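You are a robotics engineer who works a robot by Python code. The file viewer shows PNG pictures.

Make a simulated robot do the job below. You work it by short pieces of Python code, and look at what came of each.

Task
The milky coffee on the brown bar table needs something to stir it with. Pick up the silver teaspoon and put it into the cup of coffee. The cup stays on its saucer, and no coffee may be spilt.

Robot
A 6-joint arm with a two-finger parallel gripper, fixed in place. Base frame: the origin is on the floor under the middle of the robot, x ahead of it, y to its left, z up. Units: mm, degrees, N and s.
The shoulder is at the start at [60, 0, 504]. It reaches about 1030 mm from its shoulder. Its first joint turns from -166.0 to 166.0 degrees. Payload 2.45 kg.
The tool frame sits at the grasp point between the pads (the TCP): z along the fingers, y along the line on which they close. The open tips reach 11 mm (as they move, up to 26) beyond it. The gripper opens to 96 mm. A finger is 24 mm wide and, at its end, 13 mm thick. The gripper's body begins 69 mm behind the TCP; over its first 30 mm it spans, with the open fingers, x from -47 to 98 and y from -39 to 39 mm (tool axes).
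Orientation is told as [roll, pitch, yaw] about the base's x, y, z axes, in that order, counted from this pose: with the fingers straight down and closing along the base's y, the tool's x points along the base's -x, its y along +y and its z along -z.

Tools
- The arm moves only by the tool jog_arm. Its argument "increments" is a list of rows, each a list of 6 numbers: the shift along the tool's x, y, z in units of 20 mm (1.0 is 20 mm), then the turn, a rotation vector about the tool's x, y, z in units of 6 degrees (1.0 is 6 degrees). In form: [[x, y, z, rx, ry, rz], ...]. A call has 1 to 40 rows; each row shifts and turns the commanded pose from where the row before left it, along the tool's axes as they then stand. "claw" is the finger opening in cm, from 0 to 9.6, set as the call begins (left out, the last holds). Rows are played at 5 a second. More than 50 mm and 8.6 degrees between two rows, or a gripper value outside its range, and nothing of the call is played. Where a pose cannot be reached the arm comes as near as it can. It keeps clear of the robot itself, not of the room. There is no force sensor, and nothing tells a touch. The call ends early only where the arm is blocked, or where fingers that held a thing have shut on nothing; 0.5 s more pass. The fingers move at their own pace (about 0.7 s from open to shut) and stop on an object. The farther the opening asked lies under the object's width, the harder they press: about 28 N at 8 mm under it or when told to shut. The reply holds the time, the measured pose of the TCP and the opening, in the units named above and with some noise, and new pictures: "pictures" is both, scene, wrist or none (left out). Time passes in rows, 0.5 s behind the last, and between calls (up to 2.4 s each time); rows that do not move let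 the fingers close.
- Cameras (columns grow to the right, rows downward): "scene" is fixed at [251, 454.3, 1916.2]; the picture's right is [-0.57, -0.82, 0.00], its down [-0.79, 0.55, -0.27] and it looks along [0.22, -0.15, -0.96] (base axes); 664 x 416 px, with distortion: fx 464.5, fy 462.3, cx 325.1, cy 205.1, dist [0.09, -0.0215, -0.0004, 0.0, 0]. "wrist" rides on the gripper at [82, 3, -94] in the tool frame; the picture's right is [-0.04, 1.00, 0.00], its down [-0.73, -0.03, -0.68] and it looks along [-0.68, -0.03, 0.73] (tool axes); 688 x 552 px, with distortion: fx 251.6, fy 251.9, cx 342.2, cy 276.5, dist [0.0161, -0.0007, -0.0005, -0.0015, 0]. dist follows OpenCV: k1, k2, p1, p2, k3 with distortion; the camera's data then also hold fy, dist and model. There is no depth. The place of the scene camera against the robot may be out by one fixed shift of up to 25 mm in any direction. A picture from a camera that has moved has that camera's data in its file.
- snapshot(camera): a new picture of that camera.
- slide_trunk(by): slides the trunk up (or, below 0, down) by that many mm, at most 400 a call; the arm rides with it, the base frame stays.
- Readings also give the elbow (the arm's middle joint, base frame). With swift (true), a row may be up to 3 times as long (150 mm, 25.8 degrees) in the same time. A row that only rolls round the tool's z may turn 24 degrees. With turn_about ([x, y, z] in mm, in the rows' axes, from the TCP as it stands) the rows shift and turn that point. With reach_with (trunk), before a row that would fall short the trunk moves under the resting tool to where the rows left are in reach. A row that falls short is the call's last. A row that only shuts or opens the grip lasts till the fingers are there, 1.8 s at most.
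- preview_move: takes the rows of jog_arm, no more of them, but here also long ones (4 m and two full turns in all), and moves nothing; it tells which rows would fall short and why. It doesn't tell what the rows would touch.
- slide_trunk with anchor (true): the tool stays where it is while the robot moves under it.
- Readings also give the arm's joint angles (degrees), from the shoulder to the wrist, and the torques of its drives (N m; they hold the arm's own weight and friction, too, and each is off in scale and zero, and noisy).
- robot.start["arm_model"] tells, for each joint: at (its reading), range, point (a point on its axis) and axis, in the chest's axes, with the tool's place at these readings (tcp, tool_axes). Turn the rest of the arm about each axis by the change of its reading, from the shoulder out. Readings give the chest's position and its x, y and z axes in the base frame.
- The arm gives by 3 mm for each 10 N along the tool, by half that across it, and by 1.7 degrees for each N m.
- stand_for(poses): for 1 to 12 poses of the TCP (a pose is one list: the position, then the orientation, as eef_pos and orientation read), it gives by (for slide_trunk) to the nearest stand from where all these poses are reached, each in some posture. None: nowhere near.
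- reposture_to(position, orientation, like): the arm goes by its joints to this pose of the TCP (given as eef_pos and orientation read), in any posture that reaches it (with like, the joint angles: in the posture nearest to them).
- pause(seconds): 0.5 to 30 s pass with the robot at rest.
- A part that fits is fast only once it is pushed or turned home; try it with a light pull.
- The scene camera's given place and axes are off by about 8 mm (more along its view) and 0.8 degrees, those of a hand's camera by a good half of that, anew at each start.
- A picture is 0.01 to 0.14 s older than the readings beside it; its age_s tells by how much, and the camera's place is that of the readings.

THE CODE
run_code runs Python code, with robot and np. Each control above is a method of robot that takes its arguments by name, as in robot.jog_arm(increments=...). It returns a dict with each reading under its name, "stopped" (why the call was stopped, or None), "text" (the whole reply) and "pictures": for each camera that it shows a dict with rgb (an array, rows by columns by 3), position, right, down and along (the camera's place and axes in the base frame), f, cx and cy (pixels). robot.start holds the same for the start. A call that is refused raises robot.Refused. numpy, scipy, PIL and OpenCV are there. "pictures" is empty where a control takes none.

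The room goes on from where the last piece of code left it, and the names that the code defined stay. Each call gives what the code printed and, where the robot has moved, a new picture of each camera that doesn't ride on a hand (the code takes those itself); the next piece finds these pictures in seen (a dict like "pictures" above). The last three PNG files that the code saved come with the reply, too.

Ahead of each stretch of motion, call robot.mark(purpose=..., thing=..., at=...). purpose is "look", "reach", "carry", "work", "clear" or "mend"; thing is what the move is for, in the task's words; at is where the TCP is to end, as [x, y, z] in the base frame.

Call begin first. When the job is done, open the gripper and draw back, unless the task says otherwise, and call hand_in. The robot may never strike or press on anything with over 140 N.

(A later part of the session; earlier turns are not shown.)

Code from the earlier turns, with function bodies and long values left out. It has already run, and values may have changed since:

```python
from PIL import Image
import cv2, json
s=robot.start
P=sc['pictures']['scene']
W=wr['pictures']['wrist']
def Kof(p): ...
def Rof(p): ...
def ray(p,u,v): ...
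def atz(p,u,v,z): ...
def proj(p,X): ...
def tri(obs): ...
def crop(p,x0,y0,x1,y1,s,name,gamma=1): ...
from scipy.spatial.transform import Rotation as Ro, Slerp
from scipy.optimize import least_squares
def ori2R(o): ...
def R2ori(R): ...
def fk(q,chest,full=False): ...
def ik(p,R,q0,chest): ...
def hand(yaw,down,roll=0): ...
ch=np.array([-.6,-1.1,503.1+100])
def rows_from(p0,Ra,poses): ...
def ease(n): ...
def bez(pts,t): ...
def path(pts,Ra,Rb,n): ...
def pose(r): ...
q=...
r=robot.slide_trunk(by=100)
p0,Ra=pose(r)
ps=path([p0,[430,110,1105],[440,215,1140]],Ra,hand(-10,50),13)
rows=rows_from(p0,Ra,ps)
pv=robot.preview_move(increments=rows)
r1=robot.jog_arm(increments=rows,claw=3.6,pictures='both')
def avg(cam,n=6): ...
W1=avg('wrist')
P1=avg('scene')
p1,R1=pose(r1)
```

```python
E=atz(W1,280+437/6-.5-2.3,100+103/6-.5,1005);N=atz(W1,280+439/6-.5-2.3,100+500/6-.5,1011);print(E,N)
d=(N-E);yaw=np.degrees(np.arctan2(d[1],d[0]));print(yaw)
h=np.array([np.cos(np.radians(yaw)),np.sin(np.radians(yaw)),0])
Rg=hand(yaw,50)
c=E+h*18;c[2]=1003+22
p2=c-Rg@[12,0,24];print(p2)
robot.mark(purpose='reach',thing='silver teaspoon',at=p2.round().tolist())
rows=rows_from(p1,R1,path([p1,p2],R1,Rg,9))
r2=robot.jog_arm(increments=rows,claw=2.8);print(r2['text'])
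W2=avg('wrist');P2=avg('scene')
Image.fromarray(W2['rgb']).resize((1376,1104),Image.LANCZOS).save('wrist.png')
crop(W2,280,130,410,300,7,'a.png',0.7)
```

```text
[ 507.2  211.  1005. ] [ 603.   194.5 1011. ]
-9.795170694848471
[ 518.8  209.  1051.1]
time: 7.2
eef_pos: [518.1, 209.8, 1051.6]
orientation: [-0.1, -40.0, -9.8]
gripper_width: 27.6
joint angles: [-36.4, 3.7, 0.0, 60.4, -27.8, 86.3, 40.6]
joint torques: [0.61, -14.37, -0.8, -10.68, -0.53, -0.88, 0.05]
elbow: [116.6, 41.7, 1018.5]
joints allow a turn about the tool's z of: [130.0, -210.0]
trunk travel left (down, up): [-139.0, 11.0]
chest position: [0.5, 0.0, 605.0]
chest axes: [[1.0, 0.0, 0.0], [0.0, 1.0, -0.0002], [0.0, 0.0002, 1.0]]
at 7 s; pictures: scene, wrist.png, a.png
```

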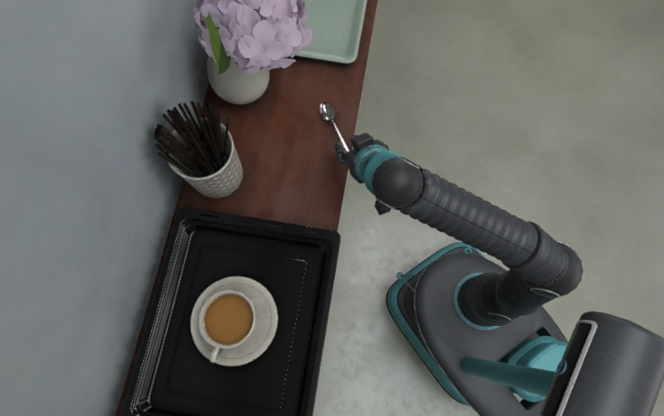

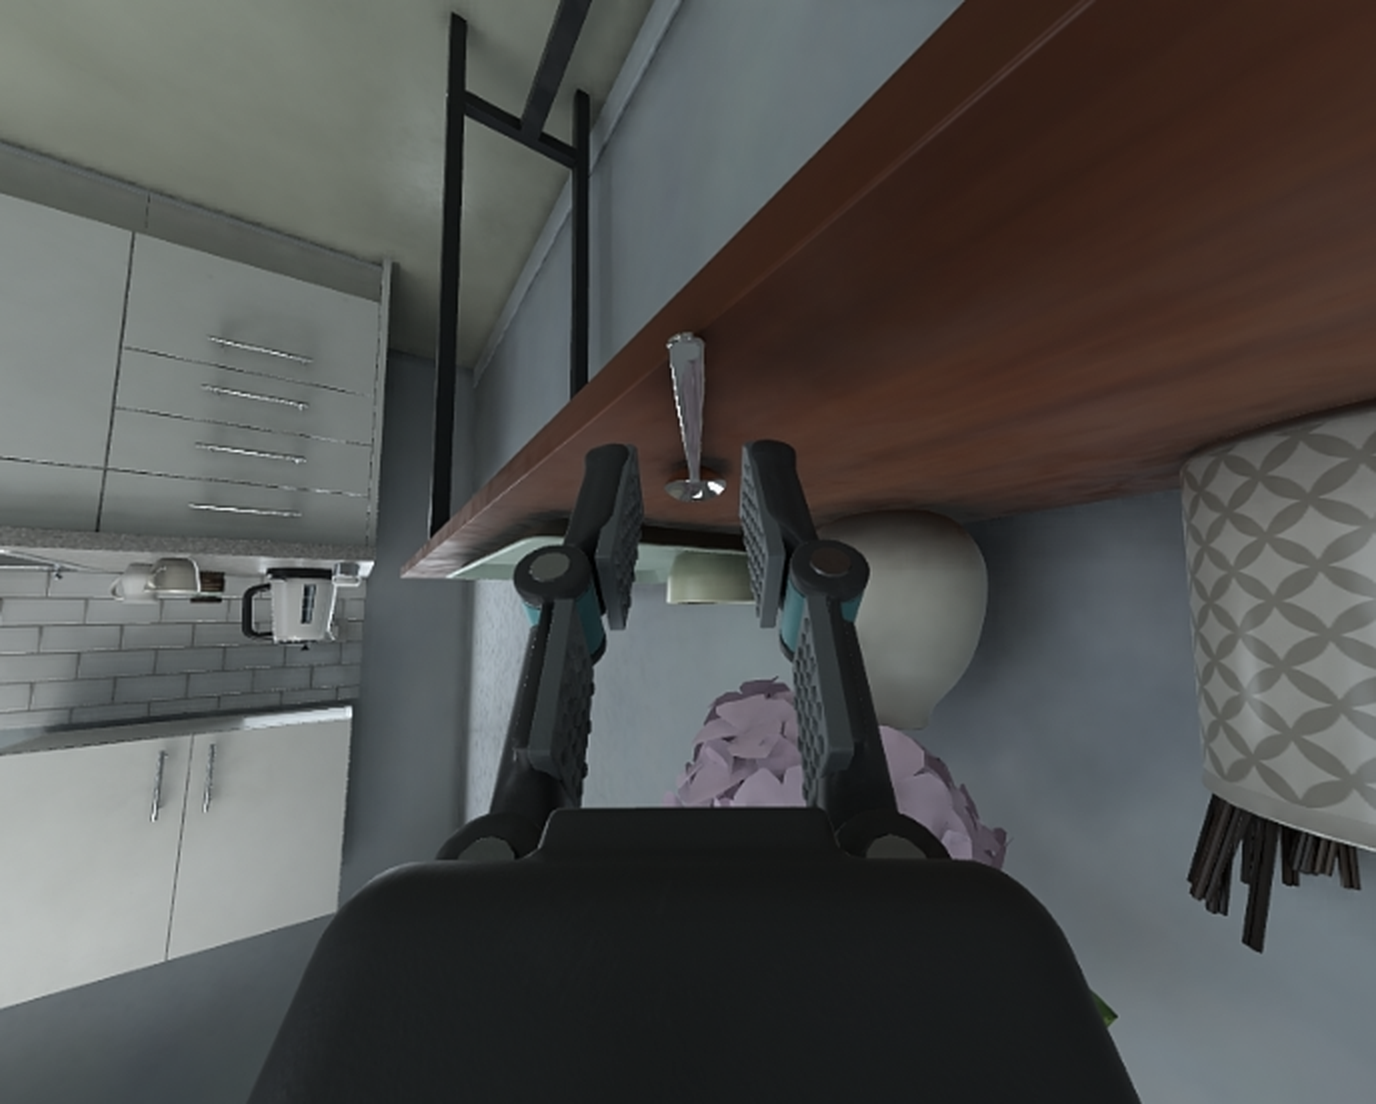

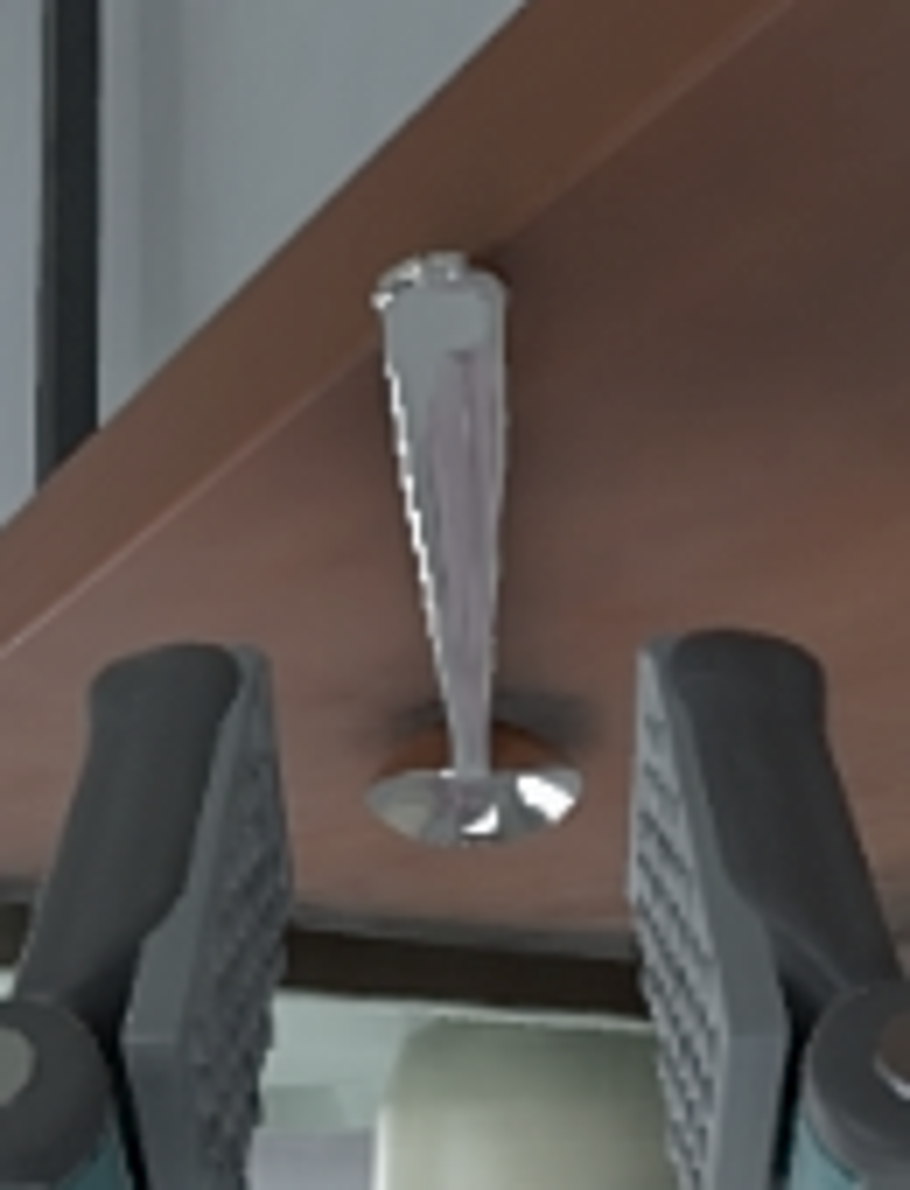

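```python
a1=lambda x,y:(280+x/6-.5,100+y/6-.5)
a2=lambda x,y:(280+x/7-.5,130+y/7-.5)
a0=lambda x,y:(190+x/5-.5,225+y/5-.5)
print(W1['position'],W2['position'])
print('end bottom',tri([(W1,*a1(437,98)),(W2,*a2(440,253))]))
print('neck',tri([(W1,*a1(439,505)),(W2,*a2(472,772))]))
print('tip',tri([(W1,*a1(440,601)),(W2,*a2(476,845))]))
print('bowl L',tri([(W1,*a1(371,548)),(W2,*a2(366,797))]),'R',tri([(W1,*a1(510,542)),(W2,*a2(581,790))]))
print('far corner',tri([(W1,434/2-.5,529/2-.5),(W2,401/2-.5,576/2-.5)]))
e1=[a1(555,0),a1(395,170),a1(200,378),a1(0,592),(930/2-.5,0)]
e2=[a2(790,0),a2(520,222),a2(300,400),a2(0,650),(1090/2-.5,0)]
for z in (998,1000,1002,1004,1006):
    print(z,np.array([atz(W1,*e,z)[:2].sum() for e in e1]),np.array([atz(W2,*e,z)[:2].sum() for e in e2]))
p2m,R2=pose(r2)
def intool(Wp,p,R,L,Rr,w):
    o,dl=ray(Wp,*L);o,dr=ray(Wp,*Rr);o=R.T@(o-p);dl=R.T@dl;dr=R.T@dr
    t=np.linalg.lstsq(np.c_[-dl,dr],[0,w,0],rcond=None)[0];return o+dl*t[0],o+dr*t[1]
print(intool(W,*pose(s),a0(273,83),a0(1281,58),96.1),intool(W,*pose(s),a0(343,266),a0(1229,245),96.1))
print(intool(W1,p1,R1,a1(183,742),a1(592,733),35.4))
print(intool(W2,p2m,R2,a2(270,657),a2(640,647),27.6))
```

```text
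[ 320.5  239.1 1159.3] [ 397.5  234.3 1071.8]
end bottom (array([ 505.9,  213.4, 1005.8]), [0.3, 0.3])
neck (array([ 596. ,  198.5, 1016.1]), [0.2, 0.2])
tip (array([ 645. ,  190.4, 1013.4]), [0.1, 0.1])
bowl L (array([ 618.4,  180.3, 1012.1]), [0.1, 0.1]) R (array([ 622.3,  208.8, 1012.4]), [0.3, 0.3])
far corner (array([1087.1, -363.6,  995.8]), [0.4, 0.4])
998 [731.7 731.1 730.2 729.4 732.9] [734.7 734.1 733.  732.2 734.9]
1000 [729.6 728.9 728.1 727.3 730.8] [731.9 731.3 730.3 729.4 732.1]
1002 [727.5 726.8 726.  725.2 728.6] [729.1 728.5 727.5 726.7 729.3]
1004 [725.3 724.7 723.9 723.1 726.5] [726.3 725.8 724.8 724.  726.5]
1006 [723.2 722.5 721.8 721.  724.3] [723.6 723.  722.1 721.3 723.7]
(array([ 14.5, -48.2,   6.8]), array([13.7, 47.9,  6.3])) (array([ -9.7, -48. ,   7. ]), array([-10.2,  48.1,   6.5]))
(array([ 13.4, -16.4,  21. ]), array([13. , 19. , 20.8]))
(array([ 12.5, -12. ,  21. ]), array([12.3, 15.6, 20.9]))
at 7 s; pictures: none, as the robot has not moved
```

```python
def segs(p,minlen=25):
    K=Kof(p);im=cv2.undistort(p['rgb'],K,np.array(p['dist'],float))
    g=(255*(cv2.cvtColor(im,cv2.COLOR_RGB2GRAY)/255.)**.6).astype(np.uint8)
    L=cv2.createLineSegmentDetector().detect(g)[0].reshape(-1,4);Ki=np.linalg.inv(K);out=[]
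    for l in L:
        ln=np.hypot(l[2]-l[0],l[3]-l[1])
        if ln<minlen: continue
        if max(l[0],l[2])<12 or min(l[0],l[2])>g.shape[1]-12 or max(l[1],l[3])<12 or min(l[1],l[3])>g.shape[0]-12: continue
        a=Ki@[l[0],l[1],1];b=Ki@[l[2],l[3],1];n=np.cross(a,b);out.append((n/np.linalg.norm(n),ln,l))
    return out
def manh(ps):
    S=[(Rof(p),segs(p)) for p in ps]
    def res(x,sel=None):
        D=Ro.from_euler('z',x[3],degrees=True).as_matrix();dR=Ro.from_rotvec(np.radians(x[:3])).as_matrix();r=[];w=[]
        for R,sg in S:
            for n,ln,l in sg:
                e=(R@dR@n)@D;r.append(np.degrees(e[np.argmin(abs(e))]));w.append(min(ln,150)/50)
        r=np.array(r);w=np.array(w)
        return r if sel is None else (r*w)[sel]
    x=np.array([0,0,0,45.])
    for th in (1.5,.8,.5):
        sel=abs(res(x))<th;o=least_squares(res,x,args=(sel,),loss='soft_l1',f_scale=.1);x=o.x
    return x,sel.sum(),np.std(o.fun)
for ps in ([W],[W1],[W2],[W,W1,W2]):
    x,n,sd=manh(ps);print(x.round(2).tolist(),n,round(sd,2))
dRw=Ro.from_rotvec(np.radians(x[:3])).as_matrix()
def fix(p,R=None,dt=np.zeros(3)):
    q=dict(p);M=Rof(p)@dRw;q['right'],q['down'],q['along']=M.T
    if R is not None:q['position']=p['position']+R@dt
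    return q
V0,V1,V2=fix(W),fix(W1),fix(W2)
print('end bottom',tri([(V1,*a1(437,98)),(V2,*a2(440,253))]))
print('neck',tri([(V1,*a1(439,505)),(V2,*a2(472,772))]))
print('tip',tri([(V1,*a1(440,601)),(V2,*a2(476,845))]))
print('far corner',tri([(V1,434/2-.5,529/2-.5),(V2,401/2-.5,576/2-.5)]))
for z in (1002,1004,1006,1008):
    print(z,np.array([atz(V1,*e,z)[:2].sum() for e in e1]),np.array([atz(V2,*e,z)[:2].sum() for e in e2]))
print(intool(V0,*pose(s),a0(273,83),a0(1281,58),96.1),intool(V0,*pose(s),a0(343,266),a0(1229,245),96.1))
print(intool(V1,p1,R1,a1(183,742),a1(592,733),35.4))
print(intool(V2,p2m,R2,a2(270,657),a2(640,647),27.6))
```

```text
[-0.31, -22.36, 22.92, 12.64] 40 0.27
[2.63, 127.58, -16.26, 173.42] 54 0.31
[-0.1, 1.24, -0.77, 46.22] 50 0.27
[-0.18, -0.03, -0.64, 44.98] 139 0.3
end bottom (array([ 508.5,  211.8, 1004.5]), [0.7, 0.7])
neck (array([ 597.5,  197.3, 1016.2]), [0.7, 0.7])
tip (array([ 646.6,  189.2, 1013.7]), [0.3, 0.3])
far corner (array([1091.7, -367.8, 1002.8]), [0.7, 0.7])
1002 [726.2 725.9 725.8 726.1 726.6] [728.5 728.3 727.7 727.8 728. ]
1004 [724.1 723.8 723.7 723.9 724.5] [725.8 725.5 725.  725.1 725.3]
1006 [722.  721.7 721.6 721.8 722.4] [723.  722.7 722.2 722.3 722.5]
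1008 [719.9 719.6 719.4 719.7 720.3] [720.2 720.  719.5 719.6 719.8]
(array([ 13.7, -48.5,   6.3]), array([13.9, 47.6,  6.4])) (array([-10.4, -48.1,   6.3]), array([-10.1,  48. ,   6.6]))
(array([ 12.9, -16.8,  20.7]), array([12.9, 18.6, 20.7]))
(array([ 12. , -12.4,  20.7]), array([12.1, 15.2, 20.7]))
at 7 s; pictures: none, as the robot has not moved
```

```python
p3=p2m+h*15+[0,0,-20]
robot.mark(purpose='reach',thing='silver teaspoon',at=p3.round().tolist())
rows=rows_from(p2m,R2,path([p2m,p2m+h*14+[0,0,-8],p3],R2,R2,6))
r3=robot.jog_arm(increments=rows);print(r3['text'],p3)
W3=avg('wrist');V3=fix(W3);print(W3['position'])
crop(W3,290,170,400,290,10,'a.png',0.7)
Image.fromarray(W3['rgb']).resize((1376,1104),Image.LANCZOS).save('wrist.png')
```

```text
time: 8.6
eef_pos: [533.3, 205.8, 1031.8]
orientation: [-0.1, -40.0, -9.8]
gripper_width: 27.6
joint angles: [-34.8, 3.5, 0.0, 64.0, -27.2, 82.6, 40.9]
joint torques: [0.79, -15.49, -0.43, -11.44, -0.62, -0.8, 0.02]
elbow: [114.7, 35.6, 1017.9]
joints allow a turn about the tool's z of: [130.0, -210.0]
trunk travel left (down, up): [-139.0, 11.0]
chest position: [0.5, 0.0, 605.0]
chest axes: [[1.0, 0.0, 0.0], [0.0, 1.0, -0.0002], [0.0, 0.0002, 1.0]] [ 532.9  207.2 1031.6]
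[ 413.   231.4 1050.6]
at 9 s; pictures: scene, a.png, wrist.png
```

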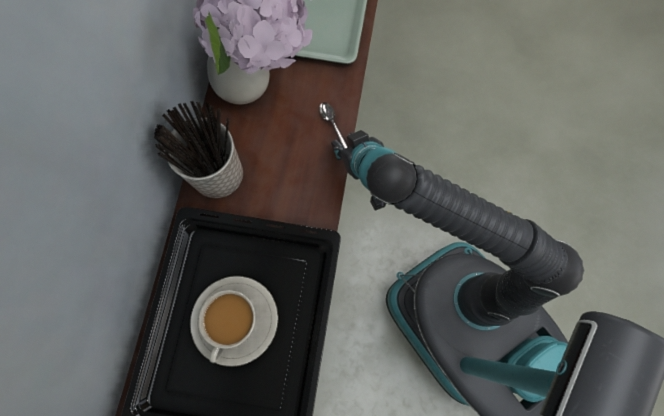

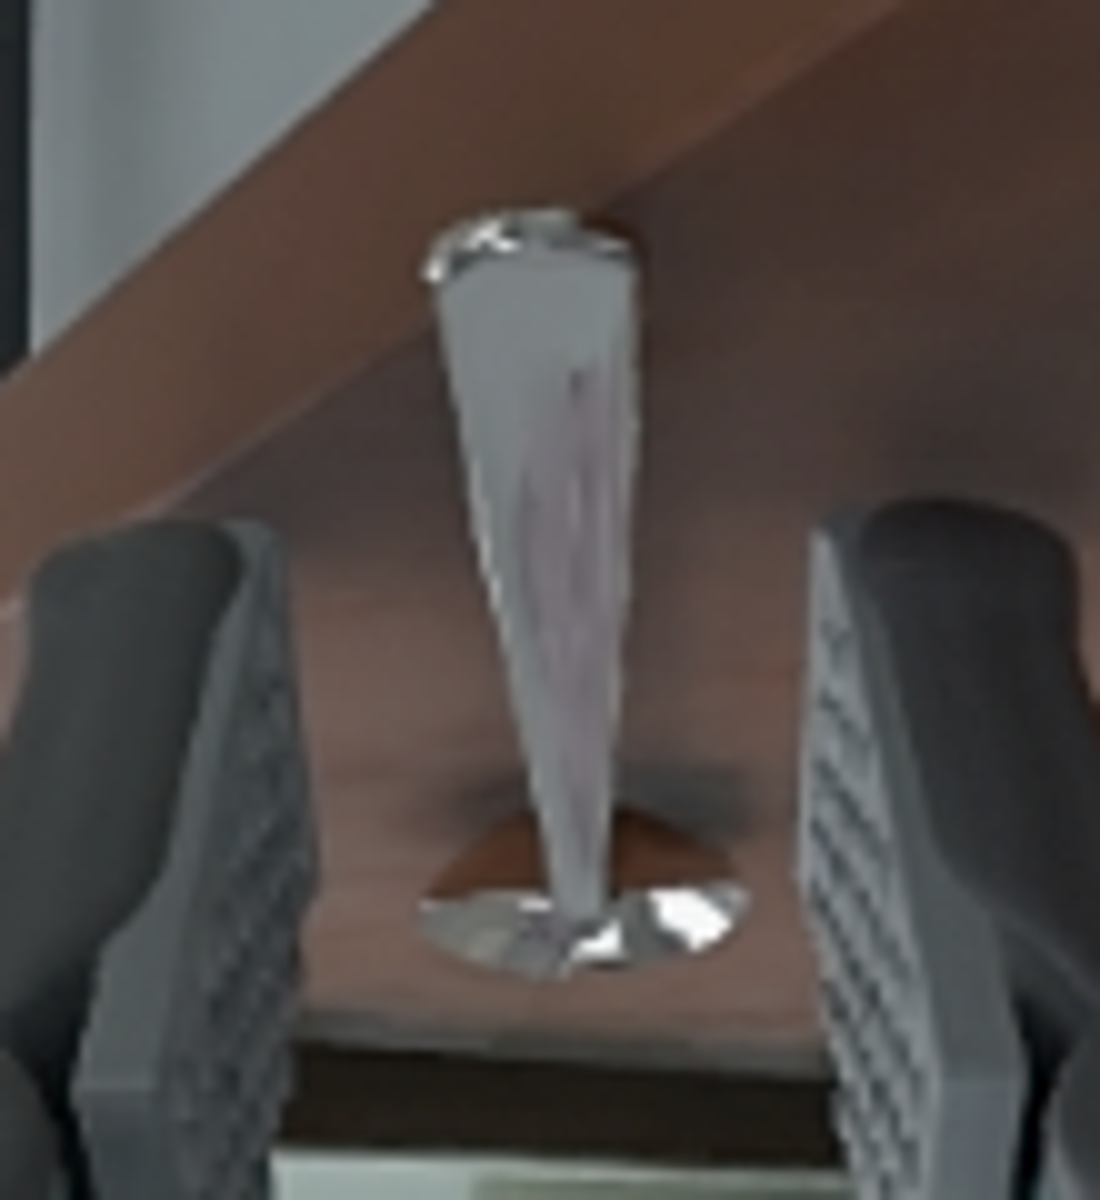

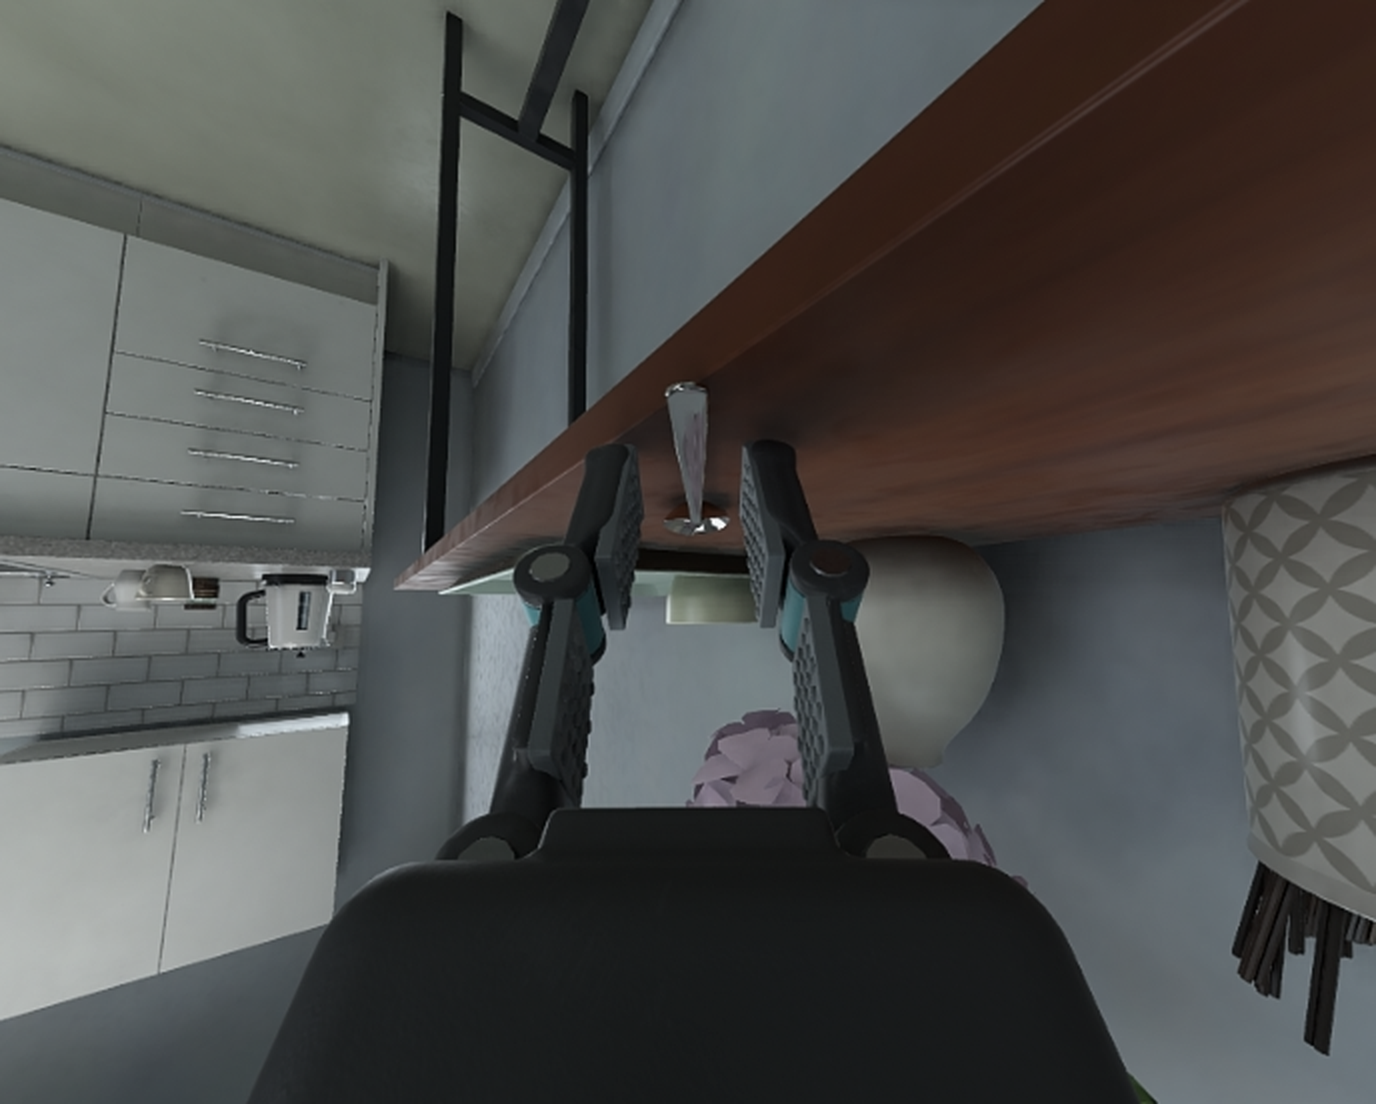

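```python
a3=lambda x,y:(290+x/10-.5,170+y/10-.5)
e3=[a3(900,0),a3(620,195),a3(400,338),a3(180,490),(1240/2-.5,0)]
for z in (1002,1004,1006,1008):
    print(z,*[np.array([atz(V,*e,z)[:2].sum() for e in ee]) for V,ee in((V1,e1),(V2,e2),(V3,e3))])
print('end bottom',tri([(V1,*a1(437,98)),(V2,*a2(440,253)),(V3,*a3(540,208))]))
print('end bottom23',tri([(V2,*a2(440,253)),(V3,*a3(540,208))]))
print('end left',tri([(V1,*a1(406,125)),(V2,*a2(374,300)),(V3,*a3(425,272))]))
print('tip',tri([(V1,*a1(440,601)),(V2,*a2(476,845)),(V3,*a3(585,972))]))
print('bowl L',tri([(V1,*a1(371,548)),(V2,*a2(366,797)),(V3,*a3(418,908))]),'R',tri([(V1,*a1(510,542)),(V2,*a2(581,790)),(V3,*a3(750,895))]))
o,d=ray(V3,*a3(580,800));print('bowl bottom',[o+d*(x-o[0])/d[0] for x in (610,620)])
o,d=ray(V3,*a3(850,505));print('finger low',[o+d*(x-o[0])/d[0] for x in (537,539,541)])
o,d=ray(V3,*a3(245,517));print('finger low',[o+d*(x-o[0])/d[0] for x in (532,534,536)])
```

```text
1002 [726.2 725.9 725.8 726.1 726.6] [728.5 728.3 727.7 727.8 728. ] [726.3 726.4 725.8 725.8 725.8]
1004 [724.1 723.8 723.7 723.9 724.5] [725.8 725.5 725.  725.1 725.3] [722.9 723.1 722.4 722.4 722.5]
1006 [722.  721.7 721.6 721.8 722.4] [723.  722.7 722.2 722.3 722.5] [719.6 719.7 719.1 719.1 719.1]
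1008 [719.9 719.6 719.4 719.7 720.3] [720.2 720.  719.5 719.6 719.8] [716.2 716.3 715.7 715.7 715.8]
end bottom (array([ 512.4,  211.5, 1001.6]), [1.0, 0.7, 0.7])
end bottom23 (array([522.9, 209.9, 996.1]), [0.2, 0.2])
end left (array([ 514.6,  206.2, 1003. ]), [0.7, 0.9, 0.6])
tip (array([ 652.4,  188.3, 1011.4]), [0.4, 1.0, 0.7])
bowl L (array([ 627.3,  177.5, 1009.3]), [0.7, 1.3, 1.0]) R (array([ 631.8,  206.9, 1008.9]), [0.4, 1.4, 1.1])
bowl bottom [array([ 610. ,  195.8, 1003.6]), array([ 620. ,  194. , 1001.2])]
finger low [array([ 537. ,  223.2, 1006.6]), array([ 539. ,  223. , 1005.9]), array([ 541. ,  222.9, 1005.2])]
finger low [array([ 532. ,  192.7, 1006.4]), array([ 534. ,  192.1, 1005.7]), array([ 536. ,  191.4, 1004.9])]
at 9 s; pictures: none, as the robot has not moved
```

```python
def gray(p,sc=2):
    g=(255*(cv2.cvtColor(p['rgb'],cv2.COLOR_RGB2GRAY)/255.)**.6).astype(np.uint8)
    return cv2.resize(g,None,fx=sc,fy=sc,interpolation=cv2.INTER_CUBIC)
mask=np.full((1104,1376),255,np.uint8);mask[790:,230:1160]=0;mask[430:,480:660]=0;mask[430:,730:910]=0
sift=cv2.SIFT_create(contrastThreshold=.015)
Vs=[V1,V2,V3];F=[sift.detectAndCompute(gray(v),mask) for v in Vs]
bf=cv2.BFMatcher();tr={}
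pt=lambda i,k:np.array(F[i][0][k].pt)/2-.375
for j in (0,2):
    for m,n in bf.knnMatch(F[1][1],F[j][1],k=2):
        if m.distance<.8*n.distance: tr.setdefault(m.queryIdx,{1:pt(1,m.queryIdx)})[j]=pt(j,m.trainIdx)
T=[]
for t in tr.values():
    if len(t)<3: continue
    X,_=tri([(Vs[i],*t[i]) for i in range(3)]);e=max(np.linalg.norm(proj(Vs[i],X)[0]-t[i]) for i in range(3))
    if e<2.5 and (X-V2['position'])@V2['along']>50:T.append([t[i] for i in range(3)])
man=[[a1(437,98),a2(440,253),a3(540,208)],[a1(406,125),a2(374,300),a3(425,272)],[a1(440,601),a2(476,845),a3(585,972)],[a1(371,548),a2(366,797),a3(418,908)],[a1(510,542),a2(581,790),a3(750,895)]]
T=np.array(T+man);print(len(T))
D=[np.array([ray(Vs[i],*u)[1] for u in T[:,i]]) for i in range(3)]
def ba(x,ret=False):
    O=[Vs[i]['position']+x[6*i:6*i+3] for i in range(3)];Dd=[Ro.from_rotvec(np.radians(x[6*i+3:6*i+6])).apply(D[i]) for i in range(3)]
    M=[np.eye(3)-d[:,:,None]*d[:,None,:] for d in Dd];X=np.linalg.solve(sum(M),sum(m@o for m,o in zip(M,O))[...,None])[...,0]
    r=[np.cross((X-o)/np.linalg.norm(X-o,axis=1)[:,None],d).ravel()*251/.25 for o,d in zip(O,Dd)]
    if ret:return X,np.std(np.concatenate(r))*.25
    return np.r_[np.concatenate(r),x/np.tile([.5,.5,.5,.1,.1,.1],3)]
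o=least_squares(ba,np.zeros(18),loss='soft_l1');print(o.x.reshape(3,6).round(2).tolist());X,sd=ba(o.x,True);print(X[-5:],sd)
def adj(V,x):
    q=dict(V);M=Ro.from_rotvec(np.radians(x[3:])).as_matrix()@Rof(V);q['right'],q['down'],q['along']=M.T;q['position']=V['position']+x[:3];return q
U=[adj(Vs[i],o.x[6*i:6*i+6]) for i in range(3)]
for z in (1000,1002,1004,1006):
    print(z,*[np.array([atz(V,*e,z)[:2].sum() for e in ee]) for V,ee in zip(U,(e1,e2,e3))])
```

```text
83
[[0.29, 0.38, 0.33, 0.05, 0.06, 0.04], [0.02, -0.06, -1.14, 0.01, 0.0, -0.02], [-0.33, -0.27, 0.19, -0.04, -0.14, 0.01]]
[[ 511.8  211.7 1001.8]
 [ 513.8  206.5 1003.3]
 [ 651.   188.6 1011.6]
 [ 625.9  177.9 1009.6]
 [ 631.1  207.  1009. ]] 0.13659205654993653
1000 [729.3 729.  728.8 729.  729.7] [729.7 729.4 728.8 728.8 729.2] [729.9 730.1 729.5 729.6 729.1]
1002 [727.2 726.8 726.7 726.9 727.6] [726.9 726.6 726.  726.1 726.4] [726.5 726.7 726.1 726.2 725.8]
1004 [725.  724.7 724.6 724.8 725.5] [724.1 723.9 723.3 723.3 723.7] [723.1 723.3 722.7 722.8 722.4]
1006 [722.9 722.6 722.4 722.6 723.4] [721.4 721.1 720.5 720.6 720.9] [719.7 719.9 719.3 719.4 719. ]
at 9 s; pictures: none, as the robot has not moved
```

```python
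p3m,R3=pose(r3);dv=h*2+[0,0,-3.5]
robot.mark(purpose='reach',thing='silver teaspoon',at=(p3m+dv).round().tolist())
r4=robot.jog_arm(increments=rows_from(p3m,R3,path([p3m,p3m+dv],R3,R3,2)));print(r4['text'])
r5=robot.jog_arm(increments=[[0]*6],claw=0);print(r5['text'])
W5=avg('wrist');V5=fix(W5);print(W5['position'])
crop(W5,290,170,400,290,10,'a.png',0.7)
```

```text
time: 9.3
eef_pos: [534.9, 206.5, 1028.4]
orientation: [-0.1, -40.2, -9.9]
gripper_width: 27.6
joint angles: [-34.6, 3.4, 0.0, 64.8, -27.1, 81.9, 41.1]
joint torques: [0.94, -15.11, -0.66, -10.87, -0.52, -0.78, 0.07]
elbow: [109.9, 37.5, 1018.5]
joints allow a turn about the tool's z of: [130.0, -210.0]
trunk travel left (down, up): [-139.0, 11.0]
chest position: [0.5, 0.0, 605.0]
chest axes: [[1.0, 0.0, 0.0], [0.0, 1.0, -0.0002], [0.0, 0.0002, 1.0]]
time: 10.3
eef_pos: [535.0, 206.7, 1028.2]
orientation: [-0.1, -40.2, -9.9]
gripper_width: 8.4
joint angles: [-34.6, 3.4, 0.0, 64.8, -27.2, 81.9, 41.1]
joint torques: [1.05, -15.17, -0.86, -11.11, -0.52, -0.87, 0.0]
elbow: [111.1, 36.3, 1015.7]
joints allow a turn about the tool's z of: [130.0, -210.0]
trunk travel left (down, up): [-139.0, 11.0]
chest position: [0.5, 0.0, 605.0]
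chest axes: [[1.0, 0.0, 0.0], [0.0, 1.0, -0.0002], [0.0, 0.0002, 1.0]]
[ 414.7  230.5 1047.8]
at 10 s; pictures: scene, a.png
```

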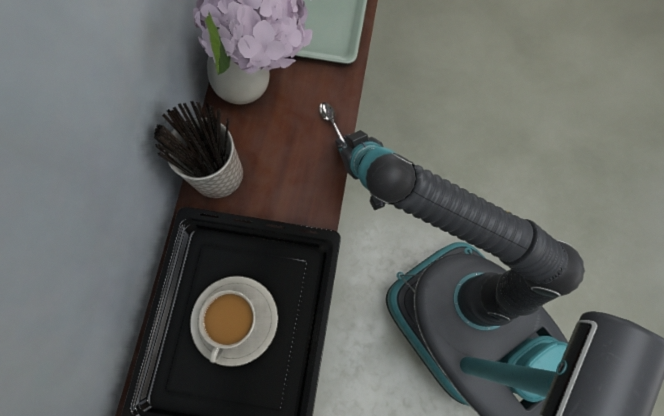

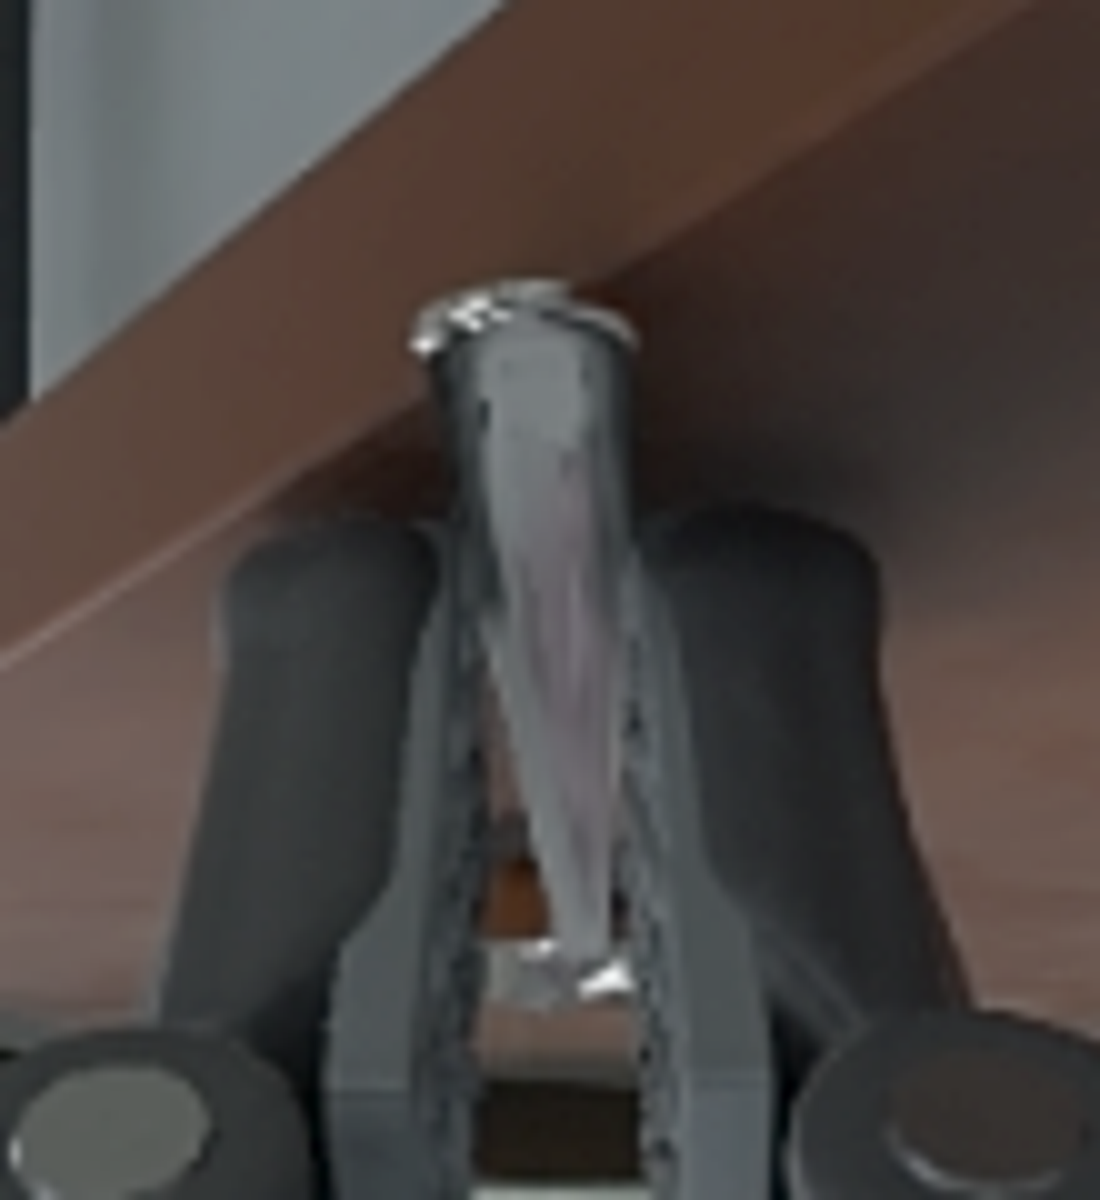

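```python
p5,R5=pose(r5)
tipT=R5.T@(np.array([651,188.6,1011.6])-p5);endT=R5.T@(np.array([511.8,211.7,1002.5])-p5);print(tipT,endT)
b=lambda x,y:(180+x/10-.5,265+y/10-.5)
def circ(Q):
    Q=np.array(Q);A=np.c_[2*Q[:,:2],np.ones(len(Q))];x=np.linalg.lstsq(A,(Q[:,:2]**2).sum(1),rcond=None)[0];return x[:2],np.sqrt(x[2]+x[0]**2+x[1]**2)
rimS=[b(190,560),b(752,520),b(490,250),b(455,832)];sauS=[b(102,590),b(985,540),b(570,108),b(520,1018)]
print('saucer',circ([atz(P,*u,1022) for u in sauS]))
for z in (1060,1075,1090):print(z,circ([atz(P,*u,z) for u in rimS]))
print('pot base near',atz(P,216,197,1002),atz(P,242,175,1002))
for z in (1130,1150):print('pot rim',circ([atz(P,u/3,v/3,z) for u,v in ((510,497),(600,540),(680,490),(700,430))]))
ch=np.array(r5['chest position'])
qa=np.array(r5['joint angles'])
for yw in (70,75,80,90):
    hh=np.array([np.cos(np.radians(yw)),np.sin(np.radians(yw)),0])
    for back,z in ((130,1215),(70,1120)):
        print(yw,*ik(np.array([373,583,z])-hh*back,hand(yw,8,180),[-50,0,0,70,45,35,135],ch))
pl=p5+[-12,8,60];ql,_=ik(pl,R5,qa,ch)
hh=np.array([np.cos(np.radians(75)),np.sin(np.radians(75)),0])
qb,_=ik(np.array([373,583,1215])-hh*130,hand(75,8,180),[-50,0,0,70,45,35,135],ch)
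for t in np.linspace(0,1,11):
    q=ql*(1-t)+qb*t;p,R=fk(q,ch);print(q,p,'tip',p+R@tipT,'cam',p+R@[90,0,-94])
```

```text
[-78.9   2.3  88.4] [34.7  0.9  4.3]
saucer (array([371.5, 576.1]), np.float64(81.29986968446762))
1060 (array([375.9, 580.3]), np.float64(49.71579053793967))
1075 (array([373.7, 578.1]), np.float64(48.84480612066344))
1090 (array([371.5, 575.9]), np.float64(47.97382170339275))
pot base near [ 602.7  481.  1002. ] [ 613.1  412.1 1002. ]
pot rim (array([650.1, 453.3]), np.float64(60.42886947792118))
pot rim (array([639.9, 453.3]), np.float64(58.89163036629423))
70 [-52.8  -4.9   0.   65.6  26.5  40.8 156.8] 0.0
70 [-55.5  -3.7   0.   80.3  34.7  25.8 146. ] 0.0
75 [-47.9  -3.3   0.   63.9  39.2  45.6 146.2] 0.0
75 [-51.9  -2.6   0.   79.1  48.1  31.4 133. ] 0.0
80 [-43.5  -1.    0.   61.4  48.9  51.4 138.5] 0.0
80 [-48.7  -0.9   0.   77.3  57.   37.9 124.6] 0.0
90 [-36.8   5.6   0.   53.6  61.9  64.  130. ] 0.0
90 [-43.2   3.7   0.   72.1  67.3  51.5 115.4] 0.0
[-36.7   9.1   0.   46.9 -28.1  93.5  37.1] [ 523.   214.7 1088.2] tip [ 639.   196.6 1071.6] cam [ 395.5  237.1 1101.9]
[-37.8   7.9   0.   48.6 -21.4  88.7  48. ] [ 515.   250.5 1088.1] tip [ 630.6  232.6 1069. ] cam [ 388.   273.5 1105.2]
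[-38.9   6.6   0.   50.3 -14.6  83.9  58.9] [ 502.9  285.7 1091. ] tip [ 617.4  268.5 1065.8] cam [ 377.2  308.8 1115.8]
[-40.1   5.4   0.   52.   -7.9  79.1  69.8] [ 487.1  319.4 1097.2] tip [ 599.4  304.4 1062.4] cam [ 364.   340.8 1133.5]
[-41.2   4.1   0.   53.7  -1.2  74.3  80.7] [ 468.3  350.7 1106.6] tip [ 576.7  340.3 1059.6] cam [ 349.7  367.3 1157.4]
[-42.3   2.9   0.   55.4   5.6  69.5  91.7] [ 447.4  378.9 1119.1] tip [ 549.3  376.3 1058.7] cam [ 336.   387.  1185.9]
[-43.4   1.7   0.   57.1  12.3  64.7 102.6] [ 425.   403.4 1134.5] tip [ 517.5  411.8 1060.8] cam [ 324.4  399.  1216.9]
[-44.5   0.4   0.   58.8  19.   60.  113.5] [ 402.2  423.6 1152.4] tip [ 481.7  446.3 1067.4] cam [ 316.3  403.2 1248. ]
[-45.6  -0.8   0.   60.5  25.7  55.2 124.4] [ 379.7  439.4 1172.2] tip [ 442.7  478.5 1079.7] cam [ 312.5  400.4 1276.6]
[-46.8  -2.1   0.   62.2  32.5  50.4 135.3] [ 358.5  450.6 1193.3] tip [ 402.   507.1 1098.6] cam [ 313.4  391.9 1300.3]
[-47.9  -3.3   0.   63.9  39.2  45.6 146.2] [ 339.4  457.4 1215. ] tip [ 361.4  530.8 1124.5] cam [ 318.5  379.6 1317.2]
at 10 s; pictures: none, as the robot has not moved
```

```python
pl=p5+[-6,12,65]
robot.mark(purpose='carry',thing='silver teaspoon',at=pl.round().tolist())
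r6=robot.jog_arm(increments=rows_from(p5,R5,path([p5,p5+[0,0,35],pl],R5,R5,6)));print(r6['text'])
W6=avg('wrist');V6=fix(W6)
crop(W6,290,170,400,290,10,'a.png',0.7)
```

```text
time: 11.9
eef_pos: [528.2, 217.6, 1092.8]
orientation: [-0.1, -40.0, -9.8]
gripper_width: 8.4
joint angles: [-36.5, 11.3, 0.0, 42.7, -27.9, 95.3, 36.0]
joint torques: [1.08, -17.15, -0.18, -9.65, -0.59, -1.02, 0.04]
elbow: [158.6, 72.7, 1001.8]
joints allow a turn about the tool's z of: [130.0, -200.0]
trunk travel left (down, up): [-139.0, 11.0]
chest position: [0.5, 0.0, 605.0]
chest axes: [[1.0, 0.0, 0.0], [0.0, 1.0, -0.0002], [0.0, 0.0002, 1.0]]
at 12 s; pictures: scene, a.png
```

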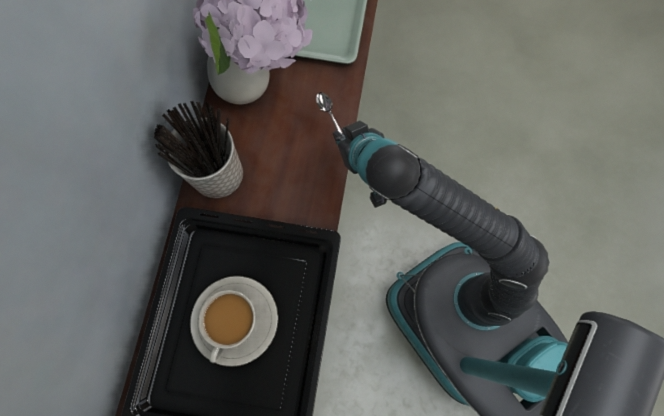

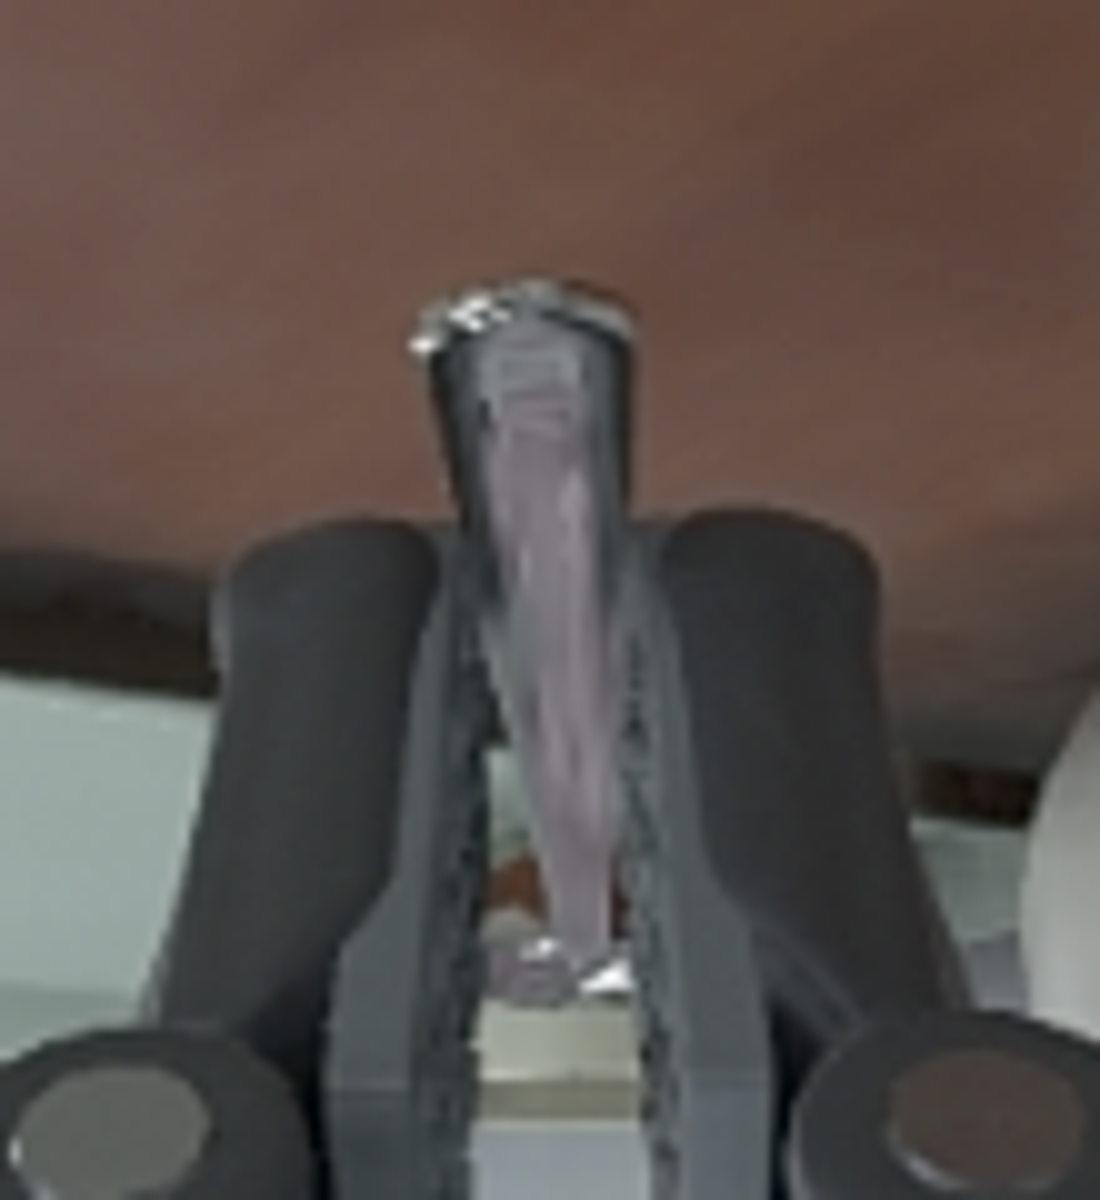

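```python
p6,R6=pose(r6);q6,_=ik(p6,R6,r6['joint angles'],ch)
C=np.array([374,581,1090.]);Rf=hand(75,6,180)
pb=C+[0,0,35]-hh*5-Rf@tipT;qb,e=ik(pb,Rf,qb,ch);print(pb,qb,e)
def jpath(qa,qb,n):return [fk(qa*(1-t)+qb*t,ch) for t in ease(n)]
pm,Rm=fk(q6*.2+qb*.8,ch);pm=pm+[-8,-15,32];qm,e=ik(pm,Rm,q6*.2+qb*.8,ch);print(pm,qm,e)
ps=jpath(q6,qm,26);rows=rows_from(p6,R6,ps)
for p,R in ps[::3]+ps[-1:]:
    t=p+R@tipT;print(p,'tip',t,round(np.hypot(t[0]-648,t[1]-457)),round(np.hypot(*(t-C)[:2])))
print(np.linalg.norm(np.array(rows)[:,:3],axis=1).max()*20,np.linalg.norm(np.array(rows)[:,3:],axis=1).max()*6)
def camat(p,R):
    q=dict(V6);M=R@R6.T@Rof(V6);q['right'],q['down'],q['along']=M.T;q['position']=p+R@R6.T@(V6['position']-p6);return q
ring=lambda c,r,n=8:np.array([c+[r*np.cos(a),r*np.sin(a),0] for a in np.linspace(0,2*np.pi,n,endpoint=False)])
print(proj(camat(pm,Rm),ring(C,48)).tolist())
print(robot.preview_move(increments=rows)['text'])
```

```text
[ 349.9  499.8 1212.8] [-51.    1.3   0.   60.7  37.9  41.2 147. ] 0.0
[ 381.8  461.3 1204.2] [-47.5   4.7   0.   49.3  23.6  58.  127.4] 0.0
[ 528.   218.9 1092.9] tip [ 644.   201.  1075.9] 256 466
[ 525.3  237.  1094.1] tip [ 641.2  219.1 1076.8] 238 450
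[ 517.1  271.9 1098.4] tip [ 632.6  254.  1078. ] 204 417
[ 501.   316.7 1108.2] tip [ 614.7  300.3 1078.8] 160 370
[ 476.5  363.4 1124.9] tip [ 585.7  352.9 1080. ] 121 311
[ 446.7  404.2 1147.3] tip [ 547.1  406.  1084.2] 113 246
[ 417.5  434.4 1171.5] tip [ 504.7  452.6 1093.3] 143 183
[ 394.5  452.8 1192.1] tip [ 468.1  486.2 1105.3] 182 134
[ 382.6  460.8 1203.3] tip [ 447.8  502.6 1113.5] 205 108
[ 381.8  461.3 1204.2] tip [ 446.3  503.7 1114.2] 207 106
18.779317088525946 6.876031558345198
[[306.2496021388507, 211.26302315612472], [291.0466654483962, 183.3888647428697], [258.84668732405146, 165.21703114417681], [223.32244942989888, 166.91847098096898], [205.90840993334342, 192.22128008005825], [223.28454706516766, 227.08326127462425], [263.6425901418566, 245.35675979738636], [296.99061862860236, 236.732972192115]]
every row is in reach
at 12 s; pictures: scene
```

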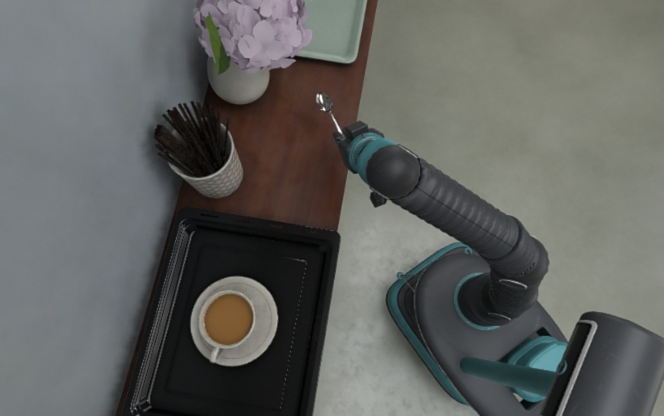

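```python
robot.mark(purpose='carry',thing='silver teaspoon',at=pm.round().tolist())
r7=robot.jog_arm(increments=rows);print(r7['text'])
W7=avg('wrist');V7=fix(W7);P7=avg('scene');p7,R7=pose(r7)
Image.fromarray(W7['rgb']).resize((1376,1104),Image.LANCZOS).save('wrist.png')
crop(W7,180,140,380,300,7,'a.png',0.9)
crop(P7,180,220,380,380,7,'b.png',0.7)
print(proj(P7,p7+R7@tipT),proj(P7,p7+R7@endT))
```

```text
time: 17.3
eef_pos: [382.6, 461.5, 1205.6]
orientation: [58.5, 53.1, -47.8]
gripper_width: 8.4
joint angles: [-47.3, 5.0, 0.0, 48.8, 23.6, 58.2, 127.4]
joint torques: [1.11, -14.1, -0.56, -10.77, 0.56, -1.47, -0.05]
elbow: [108.9, 57.4, 1015.1]
joints allow a turn about the tool's z of: [40.0, -300.0]
trunk travel left (down, up): [-139.0, 11.0]
chest position: [0.5, 0.0, 605.0]
chest axes: [[1.0, 0.0, 0.0], [0.0, 1.0, -0.0002], [0.0, 0.0002, 1.0]]
[[236.5 255.8]] [[263.4 276.1]]
at 17 s; pictures: scene, wrist.png, a.png, b.png
```

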